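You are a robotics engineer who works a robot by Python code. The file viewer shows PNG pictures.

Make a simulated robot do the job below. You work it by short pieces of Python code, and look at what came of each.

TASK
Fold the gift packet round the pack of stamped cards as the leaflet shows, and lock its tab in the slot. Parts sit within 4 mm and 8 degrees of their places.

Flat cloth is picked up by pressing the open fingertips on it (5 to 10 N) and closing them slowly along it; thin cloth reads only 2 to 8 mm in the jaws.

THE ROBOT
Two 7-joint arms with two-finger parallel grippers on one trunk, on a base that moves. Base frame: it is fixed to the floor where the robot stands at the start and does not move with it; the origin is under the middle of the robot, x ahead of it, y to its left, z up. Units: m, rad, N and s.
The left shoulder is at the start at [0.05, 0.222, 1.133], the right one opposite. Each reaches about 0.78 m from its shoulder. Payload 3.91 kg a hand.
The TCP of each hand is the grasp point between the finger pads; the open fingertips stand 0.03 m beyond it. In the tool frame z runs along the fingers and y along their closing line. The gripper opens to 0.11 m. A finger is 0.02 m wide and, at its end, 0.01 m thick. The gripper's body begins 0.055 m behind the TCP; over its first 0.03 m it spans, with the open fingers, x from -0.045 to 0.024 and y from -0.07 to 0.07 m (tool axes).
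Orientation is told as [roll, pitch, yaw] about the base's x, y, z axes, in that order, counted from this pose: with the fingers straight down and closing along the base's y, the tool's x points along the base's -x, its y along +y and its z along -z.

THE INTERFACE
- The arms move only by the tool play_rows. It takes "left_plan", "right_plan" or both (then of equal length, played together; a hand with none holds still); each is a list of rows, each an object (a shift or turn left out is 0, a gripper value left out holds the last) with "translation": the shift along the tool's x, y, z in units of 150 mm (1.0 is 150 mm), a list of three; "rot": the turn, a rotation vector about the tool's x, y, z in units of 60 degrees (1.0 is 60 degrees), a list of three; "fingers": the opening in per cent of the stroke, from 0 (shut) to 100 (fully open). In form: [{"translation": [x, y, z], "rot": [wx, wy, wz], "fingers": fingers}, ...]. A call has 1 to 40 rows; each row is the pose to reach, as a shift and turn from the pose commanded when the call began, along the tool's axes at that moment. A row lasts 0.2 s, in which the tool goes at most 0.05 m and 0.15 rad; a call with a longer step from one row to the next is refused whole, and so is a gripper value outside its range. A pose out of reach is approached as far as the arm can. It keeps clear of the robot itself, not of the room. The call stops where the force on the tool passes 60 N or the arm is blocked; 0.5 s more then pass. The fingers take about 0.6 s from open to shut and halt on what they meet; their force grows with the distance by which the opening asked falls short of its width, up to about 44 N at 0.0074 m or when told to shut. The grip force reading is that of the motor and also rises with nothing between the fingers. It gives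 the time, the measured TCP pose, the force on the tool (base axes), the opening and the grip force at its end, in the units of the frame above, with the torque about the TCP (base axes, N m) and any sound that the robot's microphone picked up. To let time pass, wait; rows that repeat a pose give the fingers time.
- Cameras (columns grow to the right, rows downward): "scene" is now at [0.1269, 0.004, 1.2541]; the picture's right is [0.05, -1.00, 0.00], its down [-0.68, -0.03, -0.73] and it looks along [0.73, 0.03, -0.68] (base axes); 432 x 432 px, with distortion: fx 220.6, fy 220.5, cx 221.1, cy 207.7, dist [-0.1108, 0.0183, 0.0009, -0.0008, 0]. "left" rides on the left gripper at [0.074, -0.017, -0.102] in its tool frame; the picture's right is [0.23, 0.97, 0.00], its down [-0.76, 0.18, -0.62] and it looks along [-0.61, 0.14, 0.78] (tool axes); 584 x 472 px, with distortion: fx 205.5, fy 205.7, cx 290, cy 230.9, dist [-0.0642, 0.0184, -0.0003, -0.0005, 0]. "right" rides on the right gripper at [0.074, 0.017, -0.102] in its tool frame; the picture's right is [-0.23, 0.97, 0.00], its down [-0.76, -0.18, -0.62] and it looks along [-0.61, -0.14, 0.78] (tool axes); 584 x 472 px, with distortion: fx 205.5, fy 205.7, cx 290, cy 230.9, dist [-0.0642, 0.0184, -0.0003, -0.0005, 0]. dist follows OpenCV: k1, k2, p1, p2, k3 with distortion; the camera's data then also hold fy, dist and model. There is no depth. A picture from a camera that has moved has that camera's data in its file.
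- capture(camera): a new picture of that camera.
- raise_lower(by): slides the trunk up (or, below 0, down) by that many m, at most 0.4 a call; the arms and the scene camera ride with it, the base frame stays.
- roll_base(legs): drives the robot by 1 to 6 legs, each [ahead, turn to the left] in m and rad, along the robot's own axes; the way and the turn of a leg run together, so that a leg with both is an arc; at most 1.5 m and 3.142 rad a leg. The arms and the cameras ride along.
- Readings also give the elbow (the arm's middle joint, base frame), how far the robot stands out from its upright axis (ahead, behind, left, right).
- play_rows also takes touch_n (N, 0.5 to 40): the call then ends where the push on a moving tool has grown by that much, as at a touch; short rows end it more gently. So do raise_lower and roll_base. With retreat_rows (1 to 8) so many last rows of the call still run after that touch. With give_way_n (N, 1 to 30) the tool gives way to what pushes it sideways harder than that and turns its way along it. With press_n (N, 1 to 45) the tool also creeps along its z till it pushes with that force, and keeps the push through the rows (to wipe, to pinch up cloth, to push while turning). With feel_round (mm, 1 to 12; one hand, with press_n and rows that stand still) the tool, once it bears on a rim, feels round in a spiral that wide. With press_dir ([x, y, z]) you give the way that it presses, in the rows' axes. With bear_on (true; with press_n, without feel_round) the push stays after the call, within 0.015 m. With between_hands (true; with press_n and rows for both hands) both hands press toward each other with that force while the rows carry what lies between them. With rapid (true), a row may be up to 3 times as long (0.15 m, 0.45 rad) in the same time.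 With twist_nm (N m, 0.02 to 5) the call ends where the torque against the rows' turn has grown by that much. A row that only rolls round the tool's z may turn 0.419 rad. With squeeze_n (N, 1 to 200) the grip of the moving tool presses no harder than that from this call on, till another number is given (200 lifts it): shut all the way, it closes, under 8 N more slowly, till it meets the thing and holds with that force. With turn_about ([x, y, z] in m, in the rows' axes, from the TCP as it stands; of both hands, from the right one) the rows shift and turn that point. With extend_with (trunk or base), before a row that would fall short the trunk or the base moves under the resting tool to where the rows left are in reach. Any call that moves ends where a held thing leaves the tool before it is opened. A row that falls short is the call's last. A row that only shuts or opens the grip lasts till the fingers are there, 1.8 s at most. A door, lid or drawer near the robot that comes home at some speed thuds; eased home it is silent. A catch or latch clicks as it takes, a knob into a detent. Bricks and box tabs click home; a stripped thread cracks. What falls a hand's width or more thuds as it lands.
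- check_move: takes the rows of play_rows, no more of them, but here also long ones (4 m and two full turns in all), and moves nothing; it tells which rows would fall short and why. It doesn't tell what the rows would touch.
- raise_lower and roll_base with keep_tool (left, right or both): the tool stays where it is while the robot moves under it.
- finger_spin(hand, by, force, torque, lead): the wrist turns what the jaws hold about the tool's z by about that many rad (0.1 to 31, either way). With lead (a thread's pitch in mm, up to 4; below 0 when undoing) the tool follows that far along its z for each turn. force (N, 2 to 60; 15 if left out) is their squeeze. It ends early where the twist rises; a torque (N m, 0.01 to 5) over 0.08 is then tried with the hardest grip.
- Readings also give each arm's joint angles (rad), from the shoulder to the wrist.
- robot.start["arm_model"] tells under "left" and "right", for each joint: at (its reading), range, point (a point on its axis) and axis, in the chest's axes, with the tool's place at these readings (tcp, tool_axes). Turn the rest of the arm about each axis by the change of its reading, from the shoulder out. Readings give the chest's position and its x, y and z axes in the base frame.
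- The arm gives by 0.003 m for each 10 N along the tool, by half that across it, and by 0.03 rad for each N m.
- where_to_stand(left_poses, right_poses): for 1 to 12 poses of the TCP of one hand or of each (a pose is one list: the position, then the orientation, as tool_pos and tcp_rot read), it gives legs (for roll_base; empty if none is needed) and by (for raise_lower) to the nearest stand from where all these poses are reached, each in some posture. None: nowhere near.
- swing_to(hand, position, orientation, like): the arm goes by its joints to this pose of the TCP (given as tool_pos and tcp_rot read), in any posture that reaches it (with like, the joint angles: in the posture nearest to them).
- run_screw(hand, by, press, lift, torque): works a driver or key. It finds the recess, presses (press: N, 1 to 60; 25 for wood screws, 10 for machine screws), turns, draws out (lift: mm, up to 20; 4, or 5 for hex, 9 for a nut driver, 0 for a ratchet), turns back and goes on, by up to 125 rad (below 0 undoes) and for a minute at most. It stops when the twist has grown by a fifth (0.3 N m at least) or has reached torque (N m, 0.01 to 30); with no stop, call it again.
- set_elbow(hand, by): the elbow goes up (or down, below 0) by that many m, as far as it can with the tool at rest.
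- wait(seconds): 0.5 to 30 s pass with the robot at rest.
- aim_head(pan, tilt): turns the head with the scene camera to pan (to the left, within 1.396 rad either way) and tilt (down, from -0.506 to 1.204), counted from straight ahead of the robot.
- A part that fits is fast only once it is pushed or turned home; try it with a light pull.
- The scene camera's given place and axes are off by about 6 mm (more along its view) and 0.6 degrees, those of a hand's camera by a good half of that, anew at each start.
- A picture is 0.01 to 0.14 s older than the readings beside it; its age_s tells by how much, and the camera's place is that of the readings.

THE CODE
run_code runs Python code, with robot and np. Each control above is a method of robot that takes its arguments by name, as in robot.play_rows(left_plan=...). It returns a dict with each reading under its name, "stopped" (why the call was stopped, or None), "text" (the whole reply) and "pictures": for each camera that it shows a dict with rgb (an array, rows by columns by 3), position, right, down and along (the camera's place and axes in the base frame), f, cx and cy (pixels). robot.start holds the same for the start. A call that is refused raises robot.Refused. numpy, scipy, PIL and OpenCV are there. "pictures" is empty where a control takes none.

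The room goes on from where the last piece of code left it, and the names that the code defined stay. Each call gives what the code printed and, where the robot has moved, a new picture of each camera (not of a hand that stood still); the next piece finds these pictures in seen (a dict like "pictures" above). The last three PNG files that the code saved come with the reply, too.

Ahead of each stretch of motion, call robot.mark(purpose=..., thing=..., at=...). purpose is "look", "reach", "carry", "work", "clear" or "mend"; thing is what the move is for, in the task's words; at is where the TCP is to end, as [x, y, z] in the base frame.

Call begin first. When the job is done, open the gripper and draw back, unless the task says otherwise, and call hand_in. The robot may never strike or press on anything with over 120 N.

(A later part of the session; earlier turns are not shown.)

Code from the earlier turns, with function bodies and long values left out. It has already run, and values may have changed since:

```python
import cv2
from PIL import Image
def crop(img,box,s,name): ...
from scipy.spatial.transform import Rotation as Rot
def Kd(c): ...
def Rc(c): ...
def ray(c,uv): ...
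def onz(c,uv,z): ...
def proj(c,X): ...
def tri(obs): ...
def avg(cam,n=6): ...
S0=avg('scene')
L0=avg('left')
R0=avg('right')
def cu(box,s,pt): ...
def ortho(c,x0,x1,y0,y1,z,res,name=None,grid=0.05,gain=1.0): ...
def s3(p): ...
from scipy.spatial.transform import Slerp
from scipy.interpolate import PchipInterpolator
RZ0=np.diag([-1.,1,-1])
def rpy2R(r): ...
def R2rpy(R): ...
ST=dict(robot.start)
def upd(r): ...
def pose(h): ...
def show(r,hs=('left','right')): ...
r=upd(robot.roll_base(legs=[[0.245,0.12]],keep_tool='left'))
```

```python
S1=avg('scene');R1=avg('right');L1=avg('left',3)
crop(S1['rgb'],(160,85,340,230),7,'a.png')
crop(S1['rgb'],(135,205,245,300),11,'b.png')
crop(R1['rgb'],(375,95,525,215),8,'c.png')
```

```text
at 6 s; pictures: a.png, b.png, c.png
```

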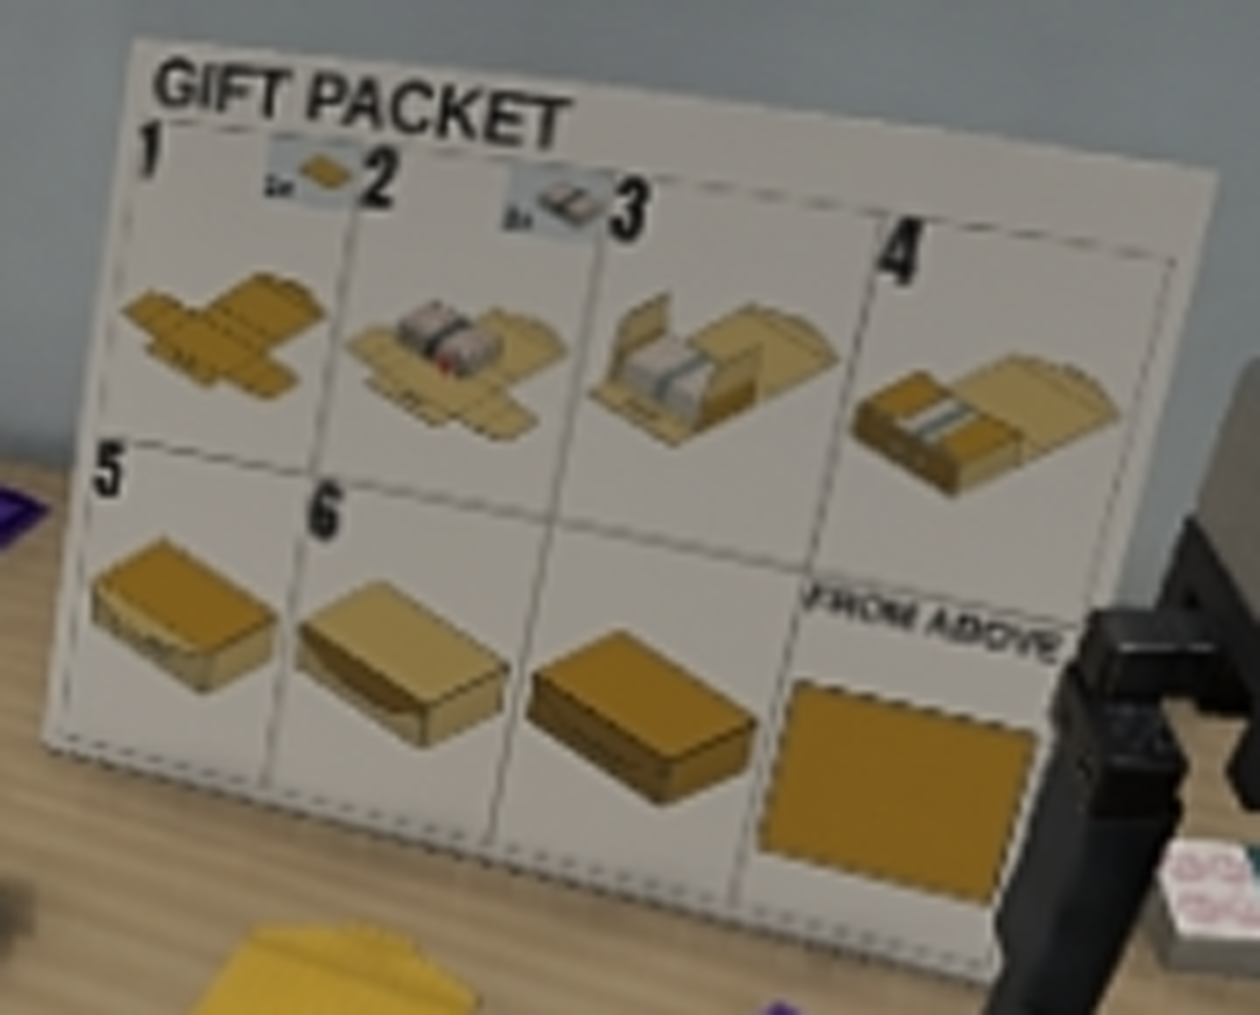

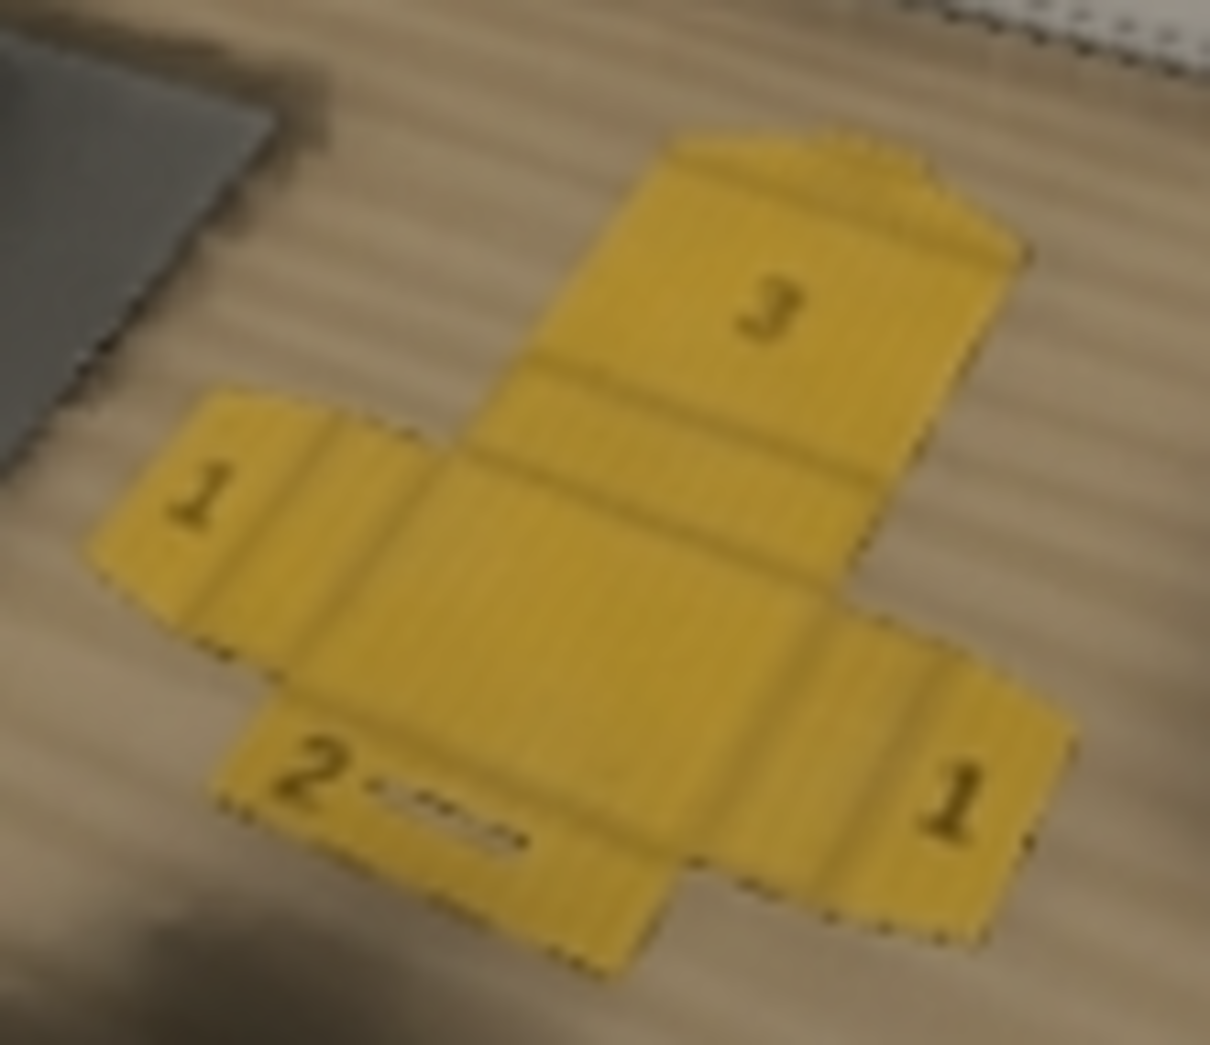

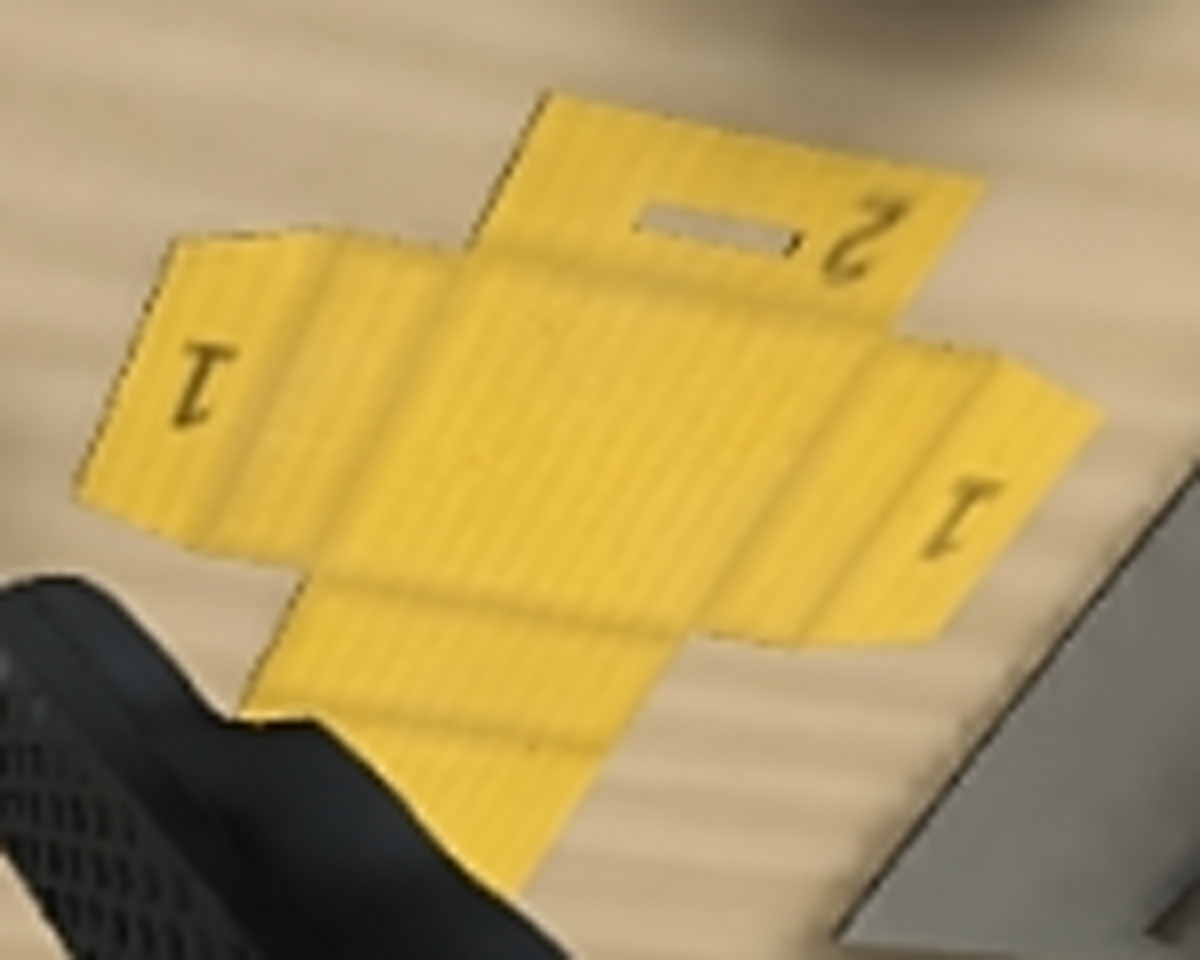

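```python
from scipy.optimize import least_squares
def corr(c,d):
    R=Rc(c); c2=dict(c)
    R2=R@Rot.from_rotvec(d[3:6]).as_matrix()
    c2['position']=np.array(c['position'])+R@d[:3]
    c2['right'],c2['down'],c2['along']=R2.T
    return c2
# blank params: x,y,th,z,a,b,hs(side wall),ft(top flap),at(half width of top flap end),hf,hb,ll
def bpts(p):
    x,y,th,z,a,b,hs,ft,at,hf,hb,ll=p
    D={'fR':(-a-hf,-b),'fL':(-a-hf,b),'bNR':(-a,-b),'bNL':(-a,b),'bFR':(a,-b),'bFL':(a,b),
       'wNR':(-a,-b-hs),'wFR':(a,-b-hs),'wNL':(-a,b+hs),'wFL':(a,b+hs),
       'tNR':(-at,-b-hs-ft),'tFR':(at,-b-hs-ft),'tNL':(-at,b+hs+ft),'tFL':(at,b+hs+ft),
       'kR':(a+hb,-b),'kL':(a+hb,b),'lR':(a+hb+ll,-b),'lL':(a+hb+ll,b)}
    c,s=np.cos(th),np.sin(th)
    return {k:np.array([x+c*u-s*v,y+s*u+c*v,z]) for k,(u,v) in D.items()}
OBS=[]
def add(cam,c,box,s,d):
    for k,p in d.items(): OBS.append((cam,c,k,np.array(cu(box,s,p))))
add('scene',S1,(135,205),11,{'fR':(620,984),'fL':(208,793),'bNR':(688,864),'bNL':(280,686),'bFR':(843,598),'bFL':(455,447),'tNR':(982,948),'tFR':(1082,730),'tNL':(80,553),'tFL':(217,388),'kR':(893,495),'kL':(527,350),'lR':(1024,270),'lL':(663,157)})
add('right',R1,(375,95),8,{'fR':(548,91),'fL':(989,179),'bNR':(468,247),'bNL':(891,330),'bFR':(308,570),'bFL':(692,634),'tNR':(175,240),'tFR':(73,496),'tNL':(1107,412),'tFL':(934,639),'kL':(612,750),'kR':(243,700)})
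add('left',L0,(160,140),9,{'fR':(483,127),'fL':(945,339),'bNR':(437,247),'bNL':(892,450),'bFL':(784,684),'tNR':(139,156),'tFR':(95,375),'tNL':(1126,587),'tFL':(1030,753),'kL':(738,775),'lL':(648,965),'lR':(279,832)})
add('scene',S0,(130,135),6,{'fR':(330,474),'fL':(146,433),'tNL':(87,367),'tFL':(135,306),'tNR':(471,451),'tFR':(503,378),'bFR':(405,348),'bFL':(240,315),'lR':(466,243),'lL':(310,219)})
crop(R1['rgb'],(185,60,365,285),5,'a.png')
crop(S1['rgb'],(245,195,395,360),7,'b.png')
crop(R0['rgb'],(265,200,395,265),9,'c.png')
```

```text
at 6 s; pictures: a.png, b.png, c.png
```

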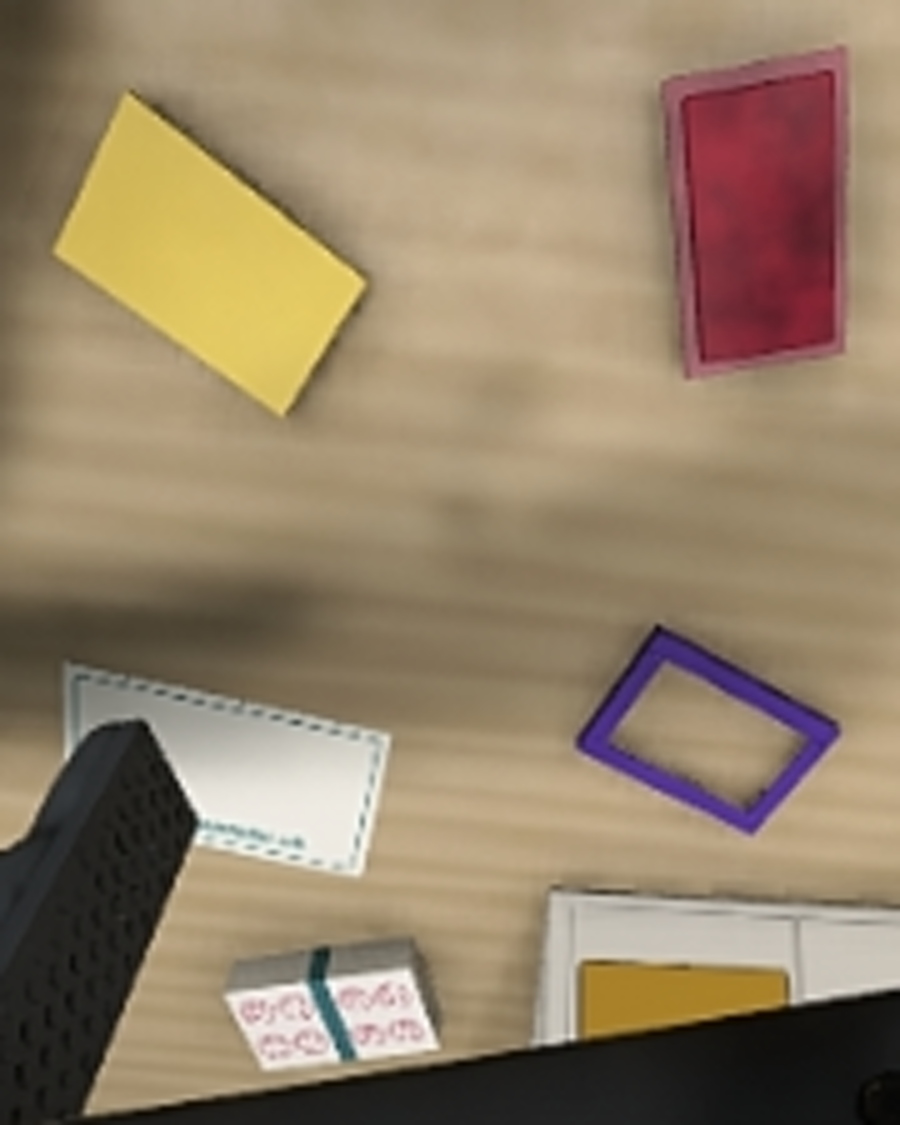

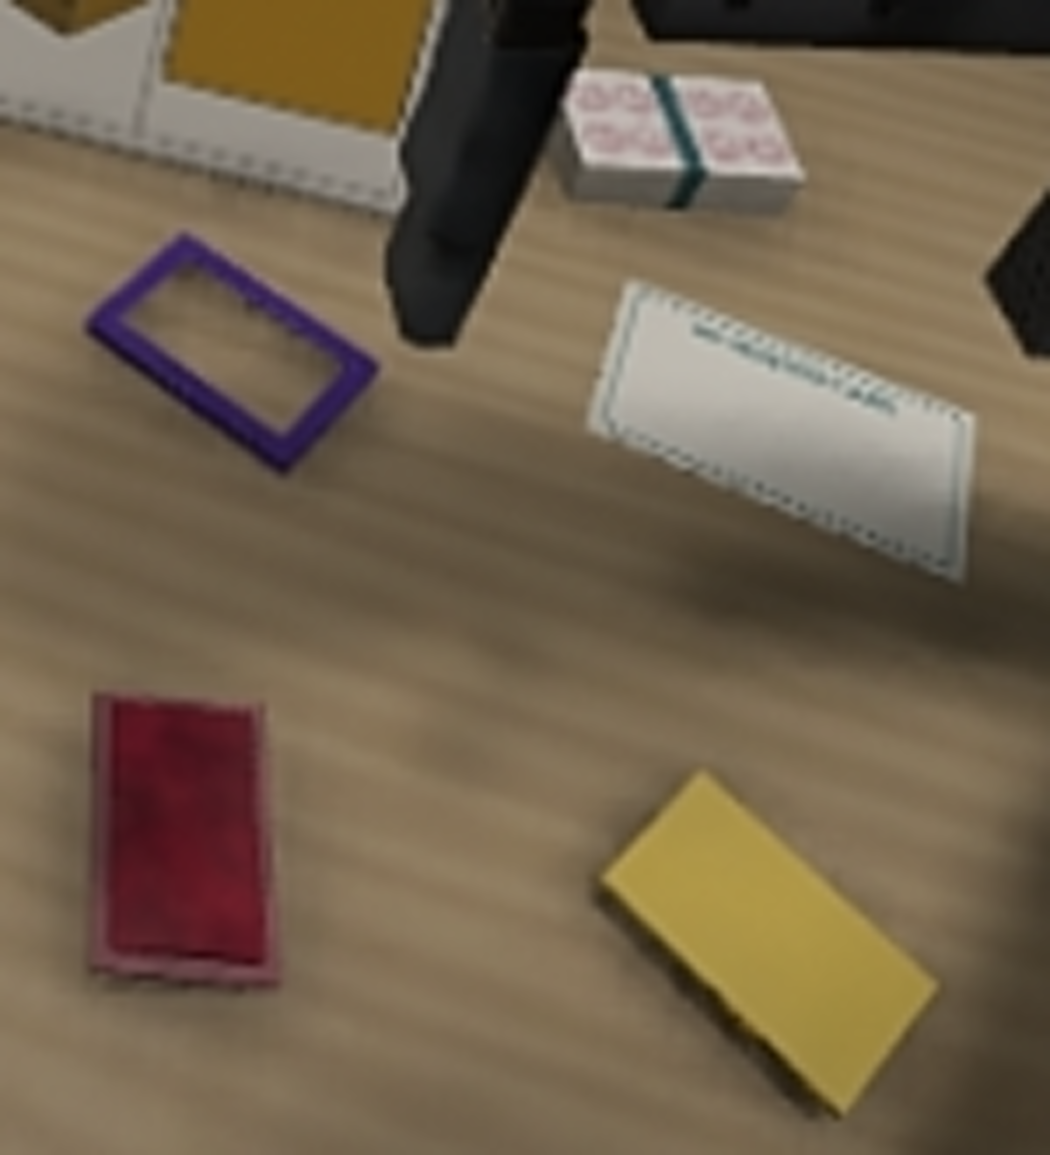

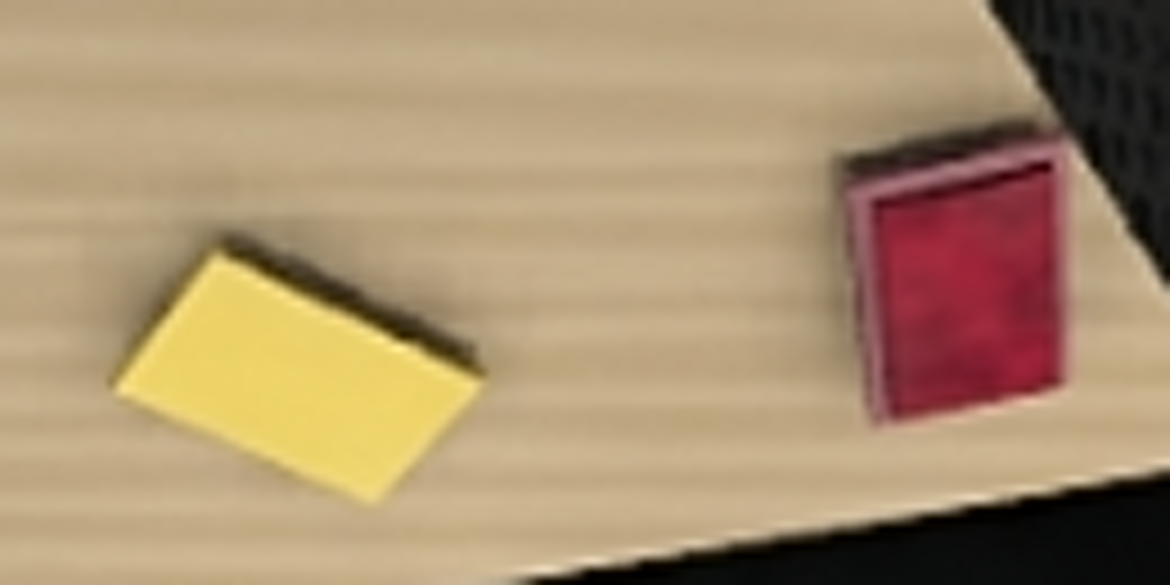

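```python
add('right',R1,(185,60),5,{'yN':(129,90),'yR':(53,251),'yF':(285,417),'yL':(367,283),'rNR':(662,81),'rNL':(847,45),'rFR':(686,379),'rFL':(845,353),'cNR':(63,660),'cNL':(391,735),'cFL':(362,877),
  'pNR':(223,995),'pNL':(411,973),'pFL':(440,1049),'pFR':(262,1070),'qNR':(236,960),'qNL':(413,938)})
add('scene',S1,(245,195),7,{'yN':(843,1116),'yR':(939,986),'yF':(703,768),'yL':(601,877),'rNR':(281,984),'rNL':(89,967),'rFR':(264,704),'rFL':(93,692),'cNR':(963,583),'cNL':(585,430),'cFL':(627,280),'cFR':(977,413),
  'pNR':(806,178),'pNL':(583,165),'pFR':(762,81),'qNR':(790,213),'qNL':(572,200)})
add('right',R0,(265,200),9,{'yN':(219,250),'yR':(111,387),'yF':(377,506),'yL':(488,379),'rNR':(845,187),'rFR':(872,428),'rFL':(1069,383)})
add('left',L0,(10,215),10,{'pNR':(167,194),'pNL':(598,238),'pFR':(314,368),'qNR':(262,132),'qNL':(672,182)})
add('left',L0,(0,80),4,{'rNR':(304,37),'rNL':(459,65),'rFL':(518,279),'cNL':(245,453),'cFL':(249,554),'yL':(80,94),'yF':(25,173)})
add('scene',S0,(270,145),20,{'pFL':(192,183),'pFR':(655,185),'pNR':(742,345),'pNL':(275,357)})
add('scene',S0,(130,135),6,{'rNR':(740,562),'rNL':(626,562),'rFL':(619,436),'yL':(933,497),'yF':(991,448),'cNL':(925,303),'cFL':(952,231)})
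def ppts(p,z0):
    x,y,th,a,b,h=p;c,s=np.cos(th),np.sin(th);D={}
    for n,(u,v) in {'NR':(-a,-b),'NL':(-a,b),'FR':(a,-b),'FL':(a,b)}.items():
        D['p'+n]=np.array([x+c*u-s*v,y+s*u+c*v,z0+h]);D['q'+n]=np.array([x+c*u-s*v,y+s*u+c*v,z0])
    return D
free=['yN','yR','yF','yL','rNR','rNL','rFR','rFL','cNR','cNL','cFL','cFR']
def unpack(x):
    return dict(scene=x[0:6],left=x[6:12],right=x[12:18]),x[18:30],x[30:36],x[36:].reshape(-1,3)
ZPRI=[]
def resid(x):
    C,b,p,F=unpack(x)
    D=bpts(b);D.update(ppts(p,b[3]-0.0007));D.update(dict(zip(free,F)))
    r=[]
    for cam,c,k,uv in OBS: r+=list((proj(corr(c,C[cam]),D[k])[0]-uv)/0.4)
    r+=list(C['scene']/np.array([.006,.006,.009,.01,.01,.01]))
    for h in('left','right'): r+=list(C[h]/np.array([.003,.003,.005,.006,.006,.006]))
    for k in('cNR','cNL','cFL','cFR'): r.append((D[k][2]-b[3])/0.0005)
    for z,s in ZPRI: r.append((b[3]-z)/s)
    return np.array(r)
F0=[]
for k in free:
    o=[(c,uv) for cam,c,kk,uv in OBS if kk==k]; F0.append(onz(o[0][0],o[0][1],0.815)[0])
x0=np.r_[np.zeros(18),[0.64,0.165,-0.235,0.812,.034,.049,.027,.032,.026,.029,.029,.07],[0.85,-0.23,0.05,.03,.045,.025],np.ravel(F0)]
sol=least_squares(resid,x0,loss='soft_l1',x_scale=0.01)
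np.set_printoptions(precision=4,suppress=True,linewidth=200)
CC,BL,PK,FF=unpack(sol.x)
sd=np.sqrt(np.diag(np.linalg.inv(sol.jac.T@sol.jac)))
print(CC);print(BL,sd[18:30]);print(PK,sd[30:36]);print(dict(zip(free,FF)));print(np.sqrt(np.mean(sol.fun**2)))
for i,(cam,c,k,uv) in enumerate(OBS):
    e=sol.fun[2*i:2*i+2]*.4
    if np.linalg.norm(e)>1: print(cam,k,e)
```

```text
{'scene': array([-0.0081, -0.0011, -0.0052, -0.0039, -0.0063, -0.0003]), 'left': array([ 0.0009, -0.0029,  0.0001, -0.    ,  0.0047, -0.0025]), 'right': array([-0.0017,  0.002 ,  0.0009,  0.0037, -0.0011,  0.0009])}
[ 0.6242  0.17   -0.245   0.8252  0.0333  0.0478 -0.0362  0.0946  0.0254  0.0273  0.03    0.069 ] [   0.0029    0.0025    0.0027    0.0036    0.0003    0.0003 9690.1042 9690.1042    0.0003    0.0004    0.0007    0.0009]
[ 0.8371 -0.2134  0.0736  0.027   0.0439  0.0212] [0.0037 0.0034 0.0083 0.0005 0.0004 0.0006]
{'yN': array([ 0.4853, -0.1919,  0.8344]), 'yR': array([ 0.52  , -0.2267,  0.8342]), 'yF': array([ 0.5738, -0.1707,  0.836 ]), 'yL': array([ 0.5396, -0.1374,  0.8343]), 'rNR': array([ 0.4998, -0.0498,  0.8363]), 'rNL': array([ 0.497 , -0.0004,  0.8345]), 'rFR': array([ 0.5765, -0.0454,  0.8356]), 'rFL': array([0.5737, 0.0035, 0.8348]), 'cNR': array([ 0.6522, -0.2782,  0.8252]), 'cNL': array([ 0.6987, -0.1605,  0.825 ]), 'cFL': array([ 0.7683, -0.1874,  0.8251]), 'cFR': array([ 0.7235, -0.3066,  0.8252])}
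0.7019580451919336
at 6 s; pictures: none, as the robot has not moved
```

```python
def cc(c,cam): return corr(c,CC[cam])
print('gift BR',tri([(cc(S1,'scene'),cu((160,85),7,(1003,985))),(cc(R1,'right'),cu((185,60),5,(551,886))),(cc(S0,'scene'),cu((145,65),8,(960,832)))]))
print('gift TR',tri([(cc(S1,'scene'),cu((160,85),7,(1219,173))),(cc(S0,'scene'),cu((145,65),8,(1065,120)))]))
print('gift TL',tri([(cc(S1,'scene'),cu((160,85),7,(133,38))),(cc(S0,'scene'),cu((145,65),8,(137,73)))]))
print('gift BL',tri([(cc(S1,'scene'),cu((160,85),7,(45,745))),(cc(S0,'scene'),cu((145,65),8,(90,720)))]))
print('ink TR',tri([(cc(S1,'scene'),(124,133)),(cc(S0,'scene'),s3((385,296)))]))
print('ink BR',onz(cc(S1,'scene'),[(116,271),(160,216)],0.827))
print('border BL',onz(cc(R1,'right'),[(166,238),(60,232)],0.827))
print('purple',onz(cc(R1,'right'),[cu((185,60),5,p) for p in[(657,626),(841,731),(752,835),(576,746)]],0.831))
print('edge',onz(cc(S1,'scene'),[(0,250),(200,345),(430,420)],0.825))
def Rt(yaw,tx=0,ty=0):
    # yaw, then lean about own closing axis (ty) and own x (tx)
    return rpy2R([0,0,yaw])@Rot.from_rotvec([0,ty,0]).as_matrix()@Rot.from_rotvec([tx,0,0]).as_matrix()
def path(h,wps,v=0.035,w=0.12,ease=True,n=None,start=None):
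    p0,R0_=start if start is not None else pose(h)
    f0=FING[h]
    Ps=[p0];Rs=[R0_];Fs=[f0]
    for wp in wps:
        Ps.append(np.array(wp[0],float));Rs.append(Rs[-1] if len(wp)<2 or wp[1] is None else wp[1]);Fs.append(Fs[-1] if len(wp)<3 or wp[2] is None else wp[2])
    T=[0]
    for i in range(1,len(Ps)):
        T.append(T[-1]+max(np.linalg.norm(Ps[i]-Ps[i-1])/v,Rot.from_matrix(Rs[i-1].T@Rs[i]).magnitude()/w,0.3))
    T=np.array(T);pi=PchipInterpolator(T,np.array(Ps));sl=Slerp(T,Rot.from_matrix(np.array(Rs)))
    if n is None: n=int(np.ceil(T[-1]))+(2 if ease else 0)
    if ease and n>=4:
        sp=np.ones(n);sp[0]=sp[-1]=.35;sp[1]=sp[-2]=.75
    else: sp=np.ones(n)
    ts=np.clip(np.cumsum(sp)/sp.sum()*T[-1],0,T[-1])
    return [(pi(t),sl(t).as_matrix(),float(np.interp(t,T,Fs))) for t in ts]
def rows(h,seq,start=None):
    p0,R0_=start if start is not None else pose(h)
    out=[]
    for p,R,f in seq:
        d={'translation':[float(a) for a in R0_.T@(p-p0)/0.15],'rot':[float(a) for a in Rot.from_matrix(R0_.T@R).as_rotvec()/(np.pi/3)]}
        if f is not None: d['fingers']=float(np.clip(f,0,100))
        out.append(d)
    return out
FING={'left':100.,'right':100.}
def play(left=None,right=None,check=False,starts={},**kw):
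    a={}
    if left is not None and right is not None:
        n=max(len(left),len(right));left=left+[left[-1]]*(n-len(left));right=right+[right[-1]]*(n-len(right))
    for h,s in(('left',left),('right',right)):
        if s is not None: a[h+'_plan']=rows(h,s,starts.get(h))
    if check:
        r=robot.check_move(**a);print(r['text']);return r
    r=upd(robot.play_rows(**a,**kw))
    for h,s in(('left',left),('right',right)):
        if s is not None and s[-1][2] is not None: FING[h]=s[-1][2]
    show(r,[h for h,s in(('left',left),('right',right)) if s is not None]);return r
Rg=Rt(PK[2]-np.pi/2,ty=np.radians(20));print(Rg)
ZT=0.825
tip=np.array([PK[0],PK[1],ZT+0.008]);G=tip-0.03*Rg[:,2]
pre=G-0.06*Rg[:,2]
seq=path('right',[([0.74,-0.22,1.0],Rt(-1.05,ty=np.radians(14)),85),(pre,Rg,75)])
print(len(seq),G,pre);play(right=seq,check=True);
```

```text
gift BR (array([ 0.7784, -0.1047,  0.8332]), [np.float64(0.0016270872820201708), np.float64(0.002021295408121351), np.float64(0.0004381119751935312)])
gift TR (array([ 0.9197, -0.1318,  1.0906]), [np.float64(3.497096731339211e-05), np.float64(3.497096731363886e-05)])
gift TL (array([1.0048, 0.2751, 1.0898]), [np.float64(0.0003694282382846764), np.float64(0.0003694282382846343)])
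gift BL (array([0.8547, 0.3008, 0.8357]), [np.float64(0.0013185609817924374), np.float64(0.0013185609817923428)])
ink TR (array([0.727 , 0.2956, 1.0838]), [np.float64(0.000870827169811333), np.float64(0.0008708271698113632)])
ink BR [[0.5732 0.3193 0.827 ]
 [0.7563 0.2826 0.827 ]]
border BL [[ 0.7537 -0.3932  0.827 ]
 [ 0.7104 -0.6319  0.827 ]]
purple [[ 0.6608 -0.0564  0.831 ]
 [ 0.7125  0.0132  0.831 ]
 [ 0.7596 -0.02    0.831 ]
 [ 0.7083 -0.0894  0.831 ]]
edge [[ 0.5623  0.6711  0.825 ]
 [ 0.4628  0.0976  0.825 ]
 [ 0.4031 -0.2791  0.825 ]]
[[-0.0691  0.9973 -0.0252]
 [ 0.9371  0.0736  0.3411]
 [ 0.342   0.     -0.9397]]
16 [ 0.8379 -0.2237  0.8612] [ 0.8394 -0.2441  0.9176]
every row is in reach
at 6 s; pictures: scene
```

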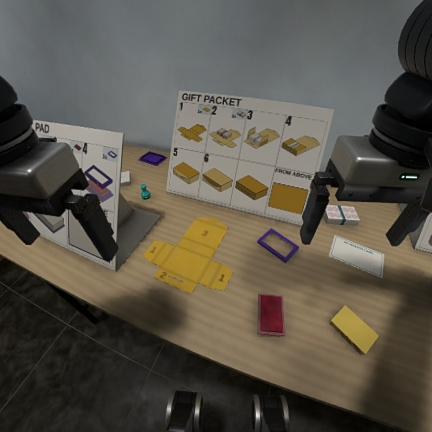

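```python
Rg=Rt(PK[2]-np.pi/2,ty=np.radians(18))
G=tip-0.03*Rg[:,2]
pre=G-0.05*Rg[:,2]
seq=path('right',[([0.745,-0.225,0.985],Rt(-1.1,ty=np.radians(14)),85),(pre,Rg,75)])
robot.mark(purpose='reach',thing='pack of stamped cards',at=G.tolist())
r=play(right=seq,touch_n=None) if False else play(right=seq)
```

```text
t 9.1 stopped: None
right [0.8385, -0.2379, 0.9075] [-0.005, 0.311, -1.497] F [0.3, -0.2, -0.4] M [0.03, 0.02, -0.01] w 0.082 g 0.1 el [0.5683, -0.369, 1.0998] q [1.4, 0.784, -1.421, 0.991, -1.381, 1.459, -1.347]
  > right joints allow a turn about the tool's z of: [4.363, -1.571]
at 9 s; pictures: scene, right
```

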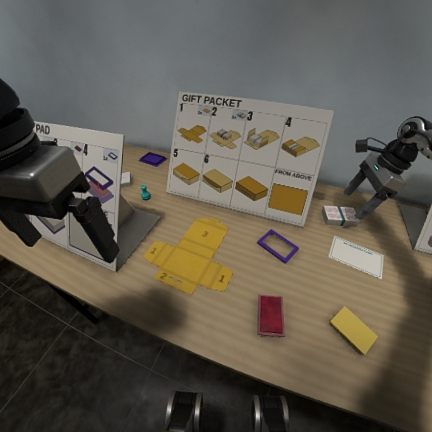

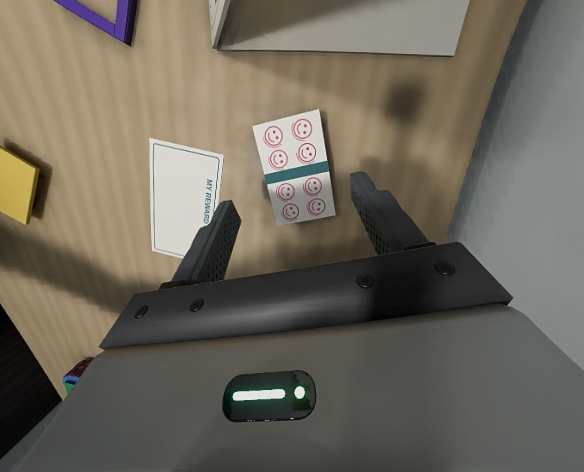

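```python
R2=avg('right',4);S2=avg('scene',3)
crop(R2['rgb'],(205,95,405,245),6,'a.png')
crop(R2['rgb'],(0,100,240,280),5,'b.png')
crop(S2['rgb'],(310,105,432,235),9,'c.png')
```

```text
at 9 s; pictures: a.png, b.png, c.png
```

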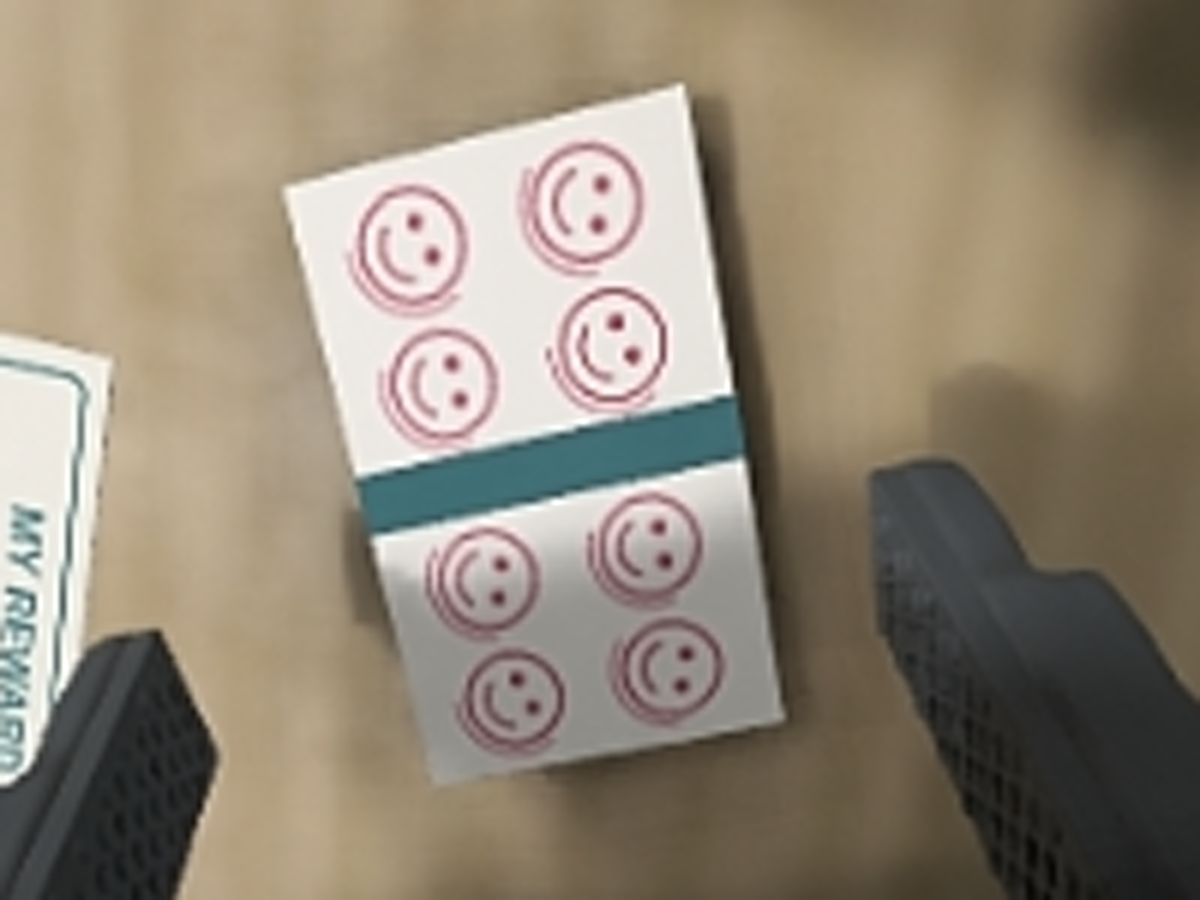

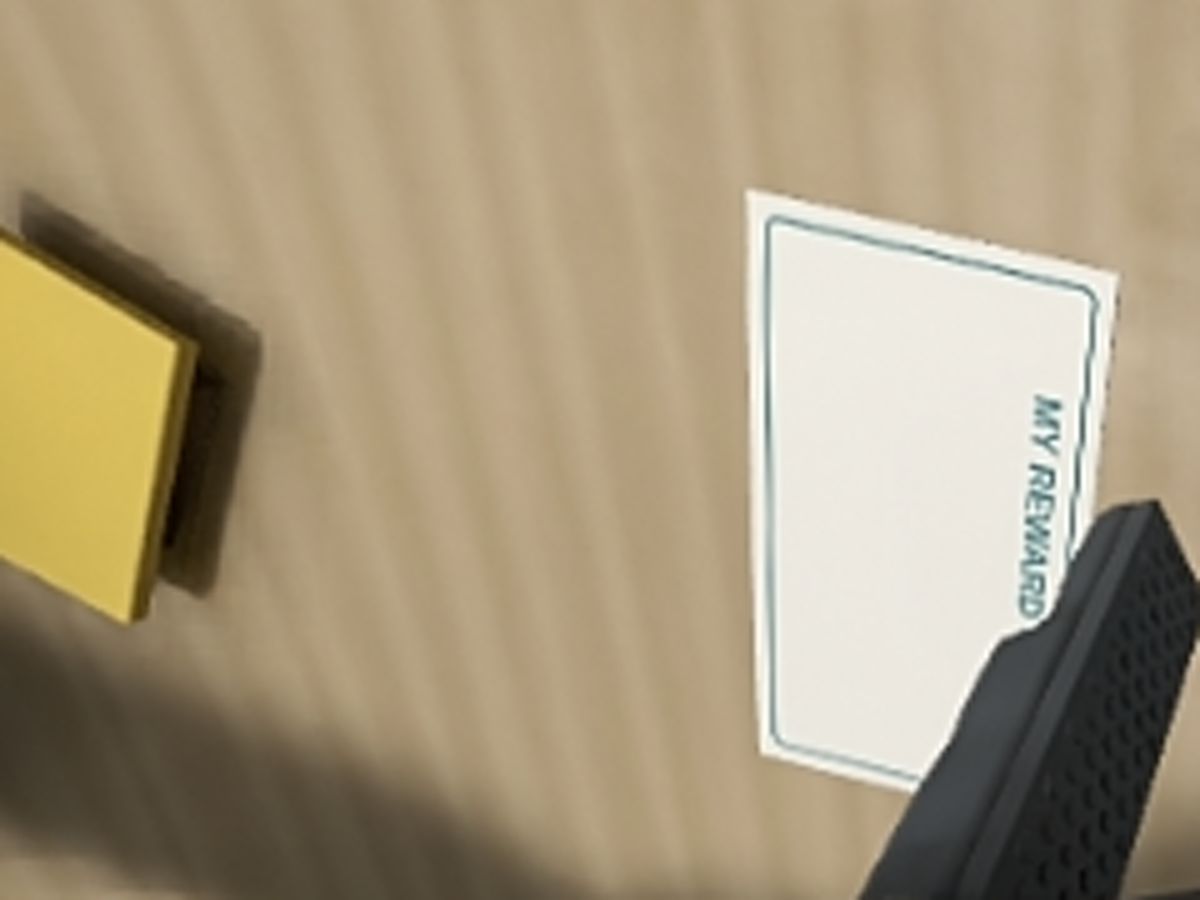

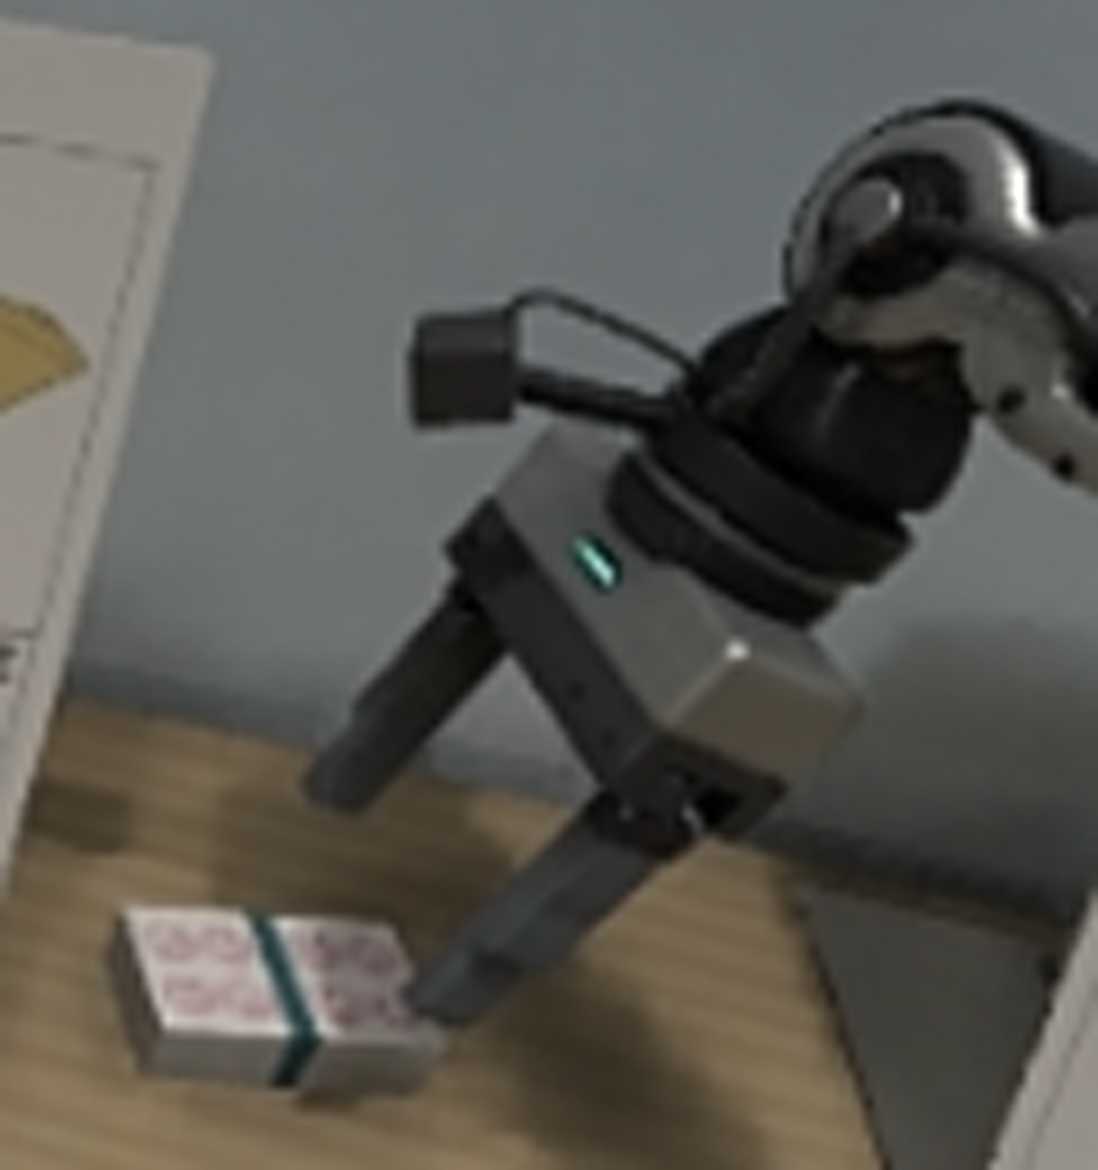

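```python
add('right',R2,(205,95),6,{'pNL':(283,188),'pFL':(684,83),'pFR':(785,720),'pNR':(437,786)})
add('right',R2,(0,100),5,{'cNL':(746,188),'cFL':(1117,274),'cNR':(761,753),'yF':(178,345),'yR':(131,624)})
FOBS=[]
def addf(h,c,box,s,d,st=None):
    p,R=pose(h) if st is None else st[:2]; w=ST[h+'_gripper_width'] if st is None else st[2]
    for (sx,sy),pt in d.items(): FOBS.append((h,c,p,R,w,sx,sy,np.array(cu(box,s,pt))))
addf('right',R2,(205,95),6,{(1,-1):(158,630),(-1,-1):(218,755),(1,1):(869,473),(-1,1):(877,622)})
_old=resid
def resid2(x):
    r=list(_old(x[:-3]));C=unpack(x[:-3])[0];hw,dz,dw=x[-3:]
    for h,c,p,R,w,sx,sy,uv in FOBS:
        r+=list((proj(corr(c,C[h]),p+R@np.array([sx*hw,sy*(w/2+dw),0.03+dz]))[0]-uv)/0.5)
    r+=[(hw-.01)/.001,dz/.0007,dw/.0007]
    return np.array(r)
def solve(x0):
    global CC,BL,PK,FF,XS
    sol=least_squares(resid2,x0,loss='soft_l1',x_scale=0.01);XS=sol.x
    CC,BL,PK,FF=unpack(sol.x[:-3])
    sd=np.sqrt(np.diag(np.linalg.pinv(sol.jac.T@sol.jac)))
    print(CC);print(BL,sd[18:30]);print(PK,sd[30:36]);print('finger',XS[-3:],np.sqrt(np.mean(sol.fun**2)))
    for i,(cam,c,k,uv) in enumerate(OBS):
        e=sol.fun[2*i:2*i+2]*.4
        if np.linalg.norm(e)>1: print(cam,k,e)
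    print(sol.fun[-3-2*len(FOBS):-3]*.5)
xx=np.r_[sol.x,0.01,0,0];xx[24]=0.026;xx[25]=0.032
solve(xx)
```

```text
{'scene': array([-0.0121, -0.0025, -0.0032, -0.0084, -0.0031, -0.0013]), 'left': array([ 0.0043, -0.0007,  0.0021,  0.0057,  0.0048, -0.0022]), 'right': array([ 0.0023, -0.0001,  0.0025,  0.0014, -0.0064,  0.0016])}
[ 0.6262  0.173  -0.247   0.8205  0.0335  0.048  -0.0318  0.0905  0.0255  0.0274  0.03    0.0694] [0.0008 0.0008 0.0022 0.0019 0.0003 0.0002 0.0002 0.0002 0.0002 0.0004 0.0007 0.0009]
[ 0.8411 -0.2134  0.0735  0.0277  0.0444  0.021 ] [0.0003 0.0004 0.0036 0.0002 0.0002 0.0006]
finger [0.0097 0.0011 0.0015] 0.8440085358692527
right yR [-1.0579  0.0069]
right rNR [1.3182 0.0187]
right rFR [ 0.9984 -0.0654]
right rFL [ 1.1478 -0.1834]
right yF [ 0.2122 -1.3212]
[ 0.5435 -0.1825  0.3834  0.0447  0.1655  0.4761  0.5056  0.3678]
at 9 s; pictures: none, as the robot has not moved
```

```python
ZT=0.8205
Rg=Rt(PK[2]-np.pi/2,ty=np.radians(18))
tip=np.array([PK[0],PK[1],ZT+0.009]);G=tip-0.03*Rg[:,2]
seq=path('right',[(G,Rg,62)],v=0.016)
seq+=[(G,Rg,35.)]
r=play(right=seq,squeeze_n=20)
```

```text
t 11.6 stopped: None
right [0.8413, -0.2229, 0.8587] [0.006, 0.313, -1.501] F [-0.7, 0.1, 0.3] M [-0.01, 0.03, 0.01] w 0.0544 g 16.6 el [0.5709, -0.3551, 1.0839] q [1.314, 0.735, -1.429, 0.953, -1.4, 1.354, -1.361]
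  > right joints allow a turn about the tool's z of: [4.363, -1.571]
at 12 s; pictures: scene, right
```

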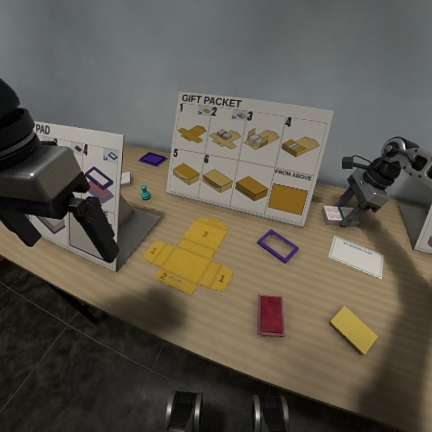

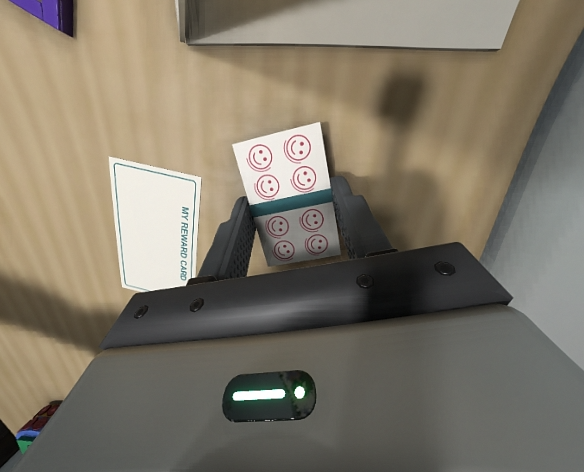

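```python
R3=avg('right',3);st3=(*pose('right'),ST['right_gripper_width'])
crop(R3['rgb'],(205,110,405,280),6,'a.png')
pg,Rgm=pose('right')
Rp=Rot.from_euler('z',BL[2]-PK[2]).as_matrix()@Rg
off=np.array([PK[0],PK[1],ZT])-pg
offp=Rot.from_euler('z',BL[2]-PK[2]).as_matrix()@off
U=np.array([np.cos(BL[2]),np.sin(BL[2]),0]);V=np.array([-U[1],U[0],0]);Z=np.array([0,0,1.])
Gp=np.array([BL[0],BL[1],ZT+0.001])-offp
print(Gp)
seq=path('right',[(pg+[-0.01,-0.003,0.035],Rg),([0.73,-0.20,0.925],Rt(-1.58,ty=np.radians(18))),([0.645,-0.04,0.93],Rt(-1.72,ty=np.radians(18))),(Gp-0.035*V+0.04*Z,Rp)],v=0.035)
play(right=seq,check=True)
robot.mark(purpose='carry',thing='pack of stamped cards',at=Gp.tolist())
r=play(right=seq)
```

```text
[0.6234 0.164  0.8597]
every row is in reach
t 13.5 stopped: stopped in row 8 (right hand): the held thing left the tool; the commanded pose is now the measured one
right [0.717, -0.1881, 0.9255] [0.003, 0.31, -1.598] F [0.3, 0.2, -0.3] M [-0.01, 0.04, 0.01] w 0.0386 g 0.1 el [0.5008, -0.4362, 1.1136] q [1.431, 1.112, -1.475, 1.794, -1.426, 1.328, -0.771]
  > right joints allow a turn about the tool's z of: [3.665, -2.094]
  > stopped in row 8 (right hand): the held thing left the tool; the commanded pose is now the measured one
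at 14 s; pictures: scene, right, a.png
```

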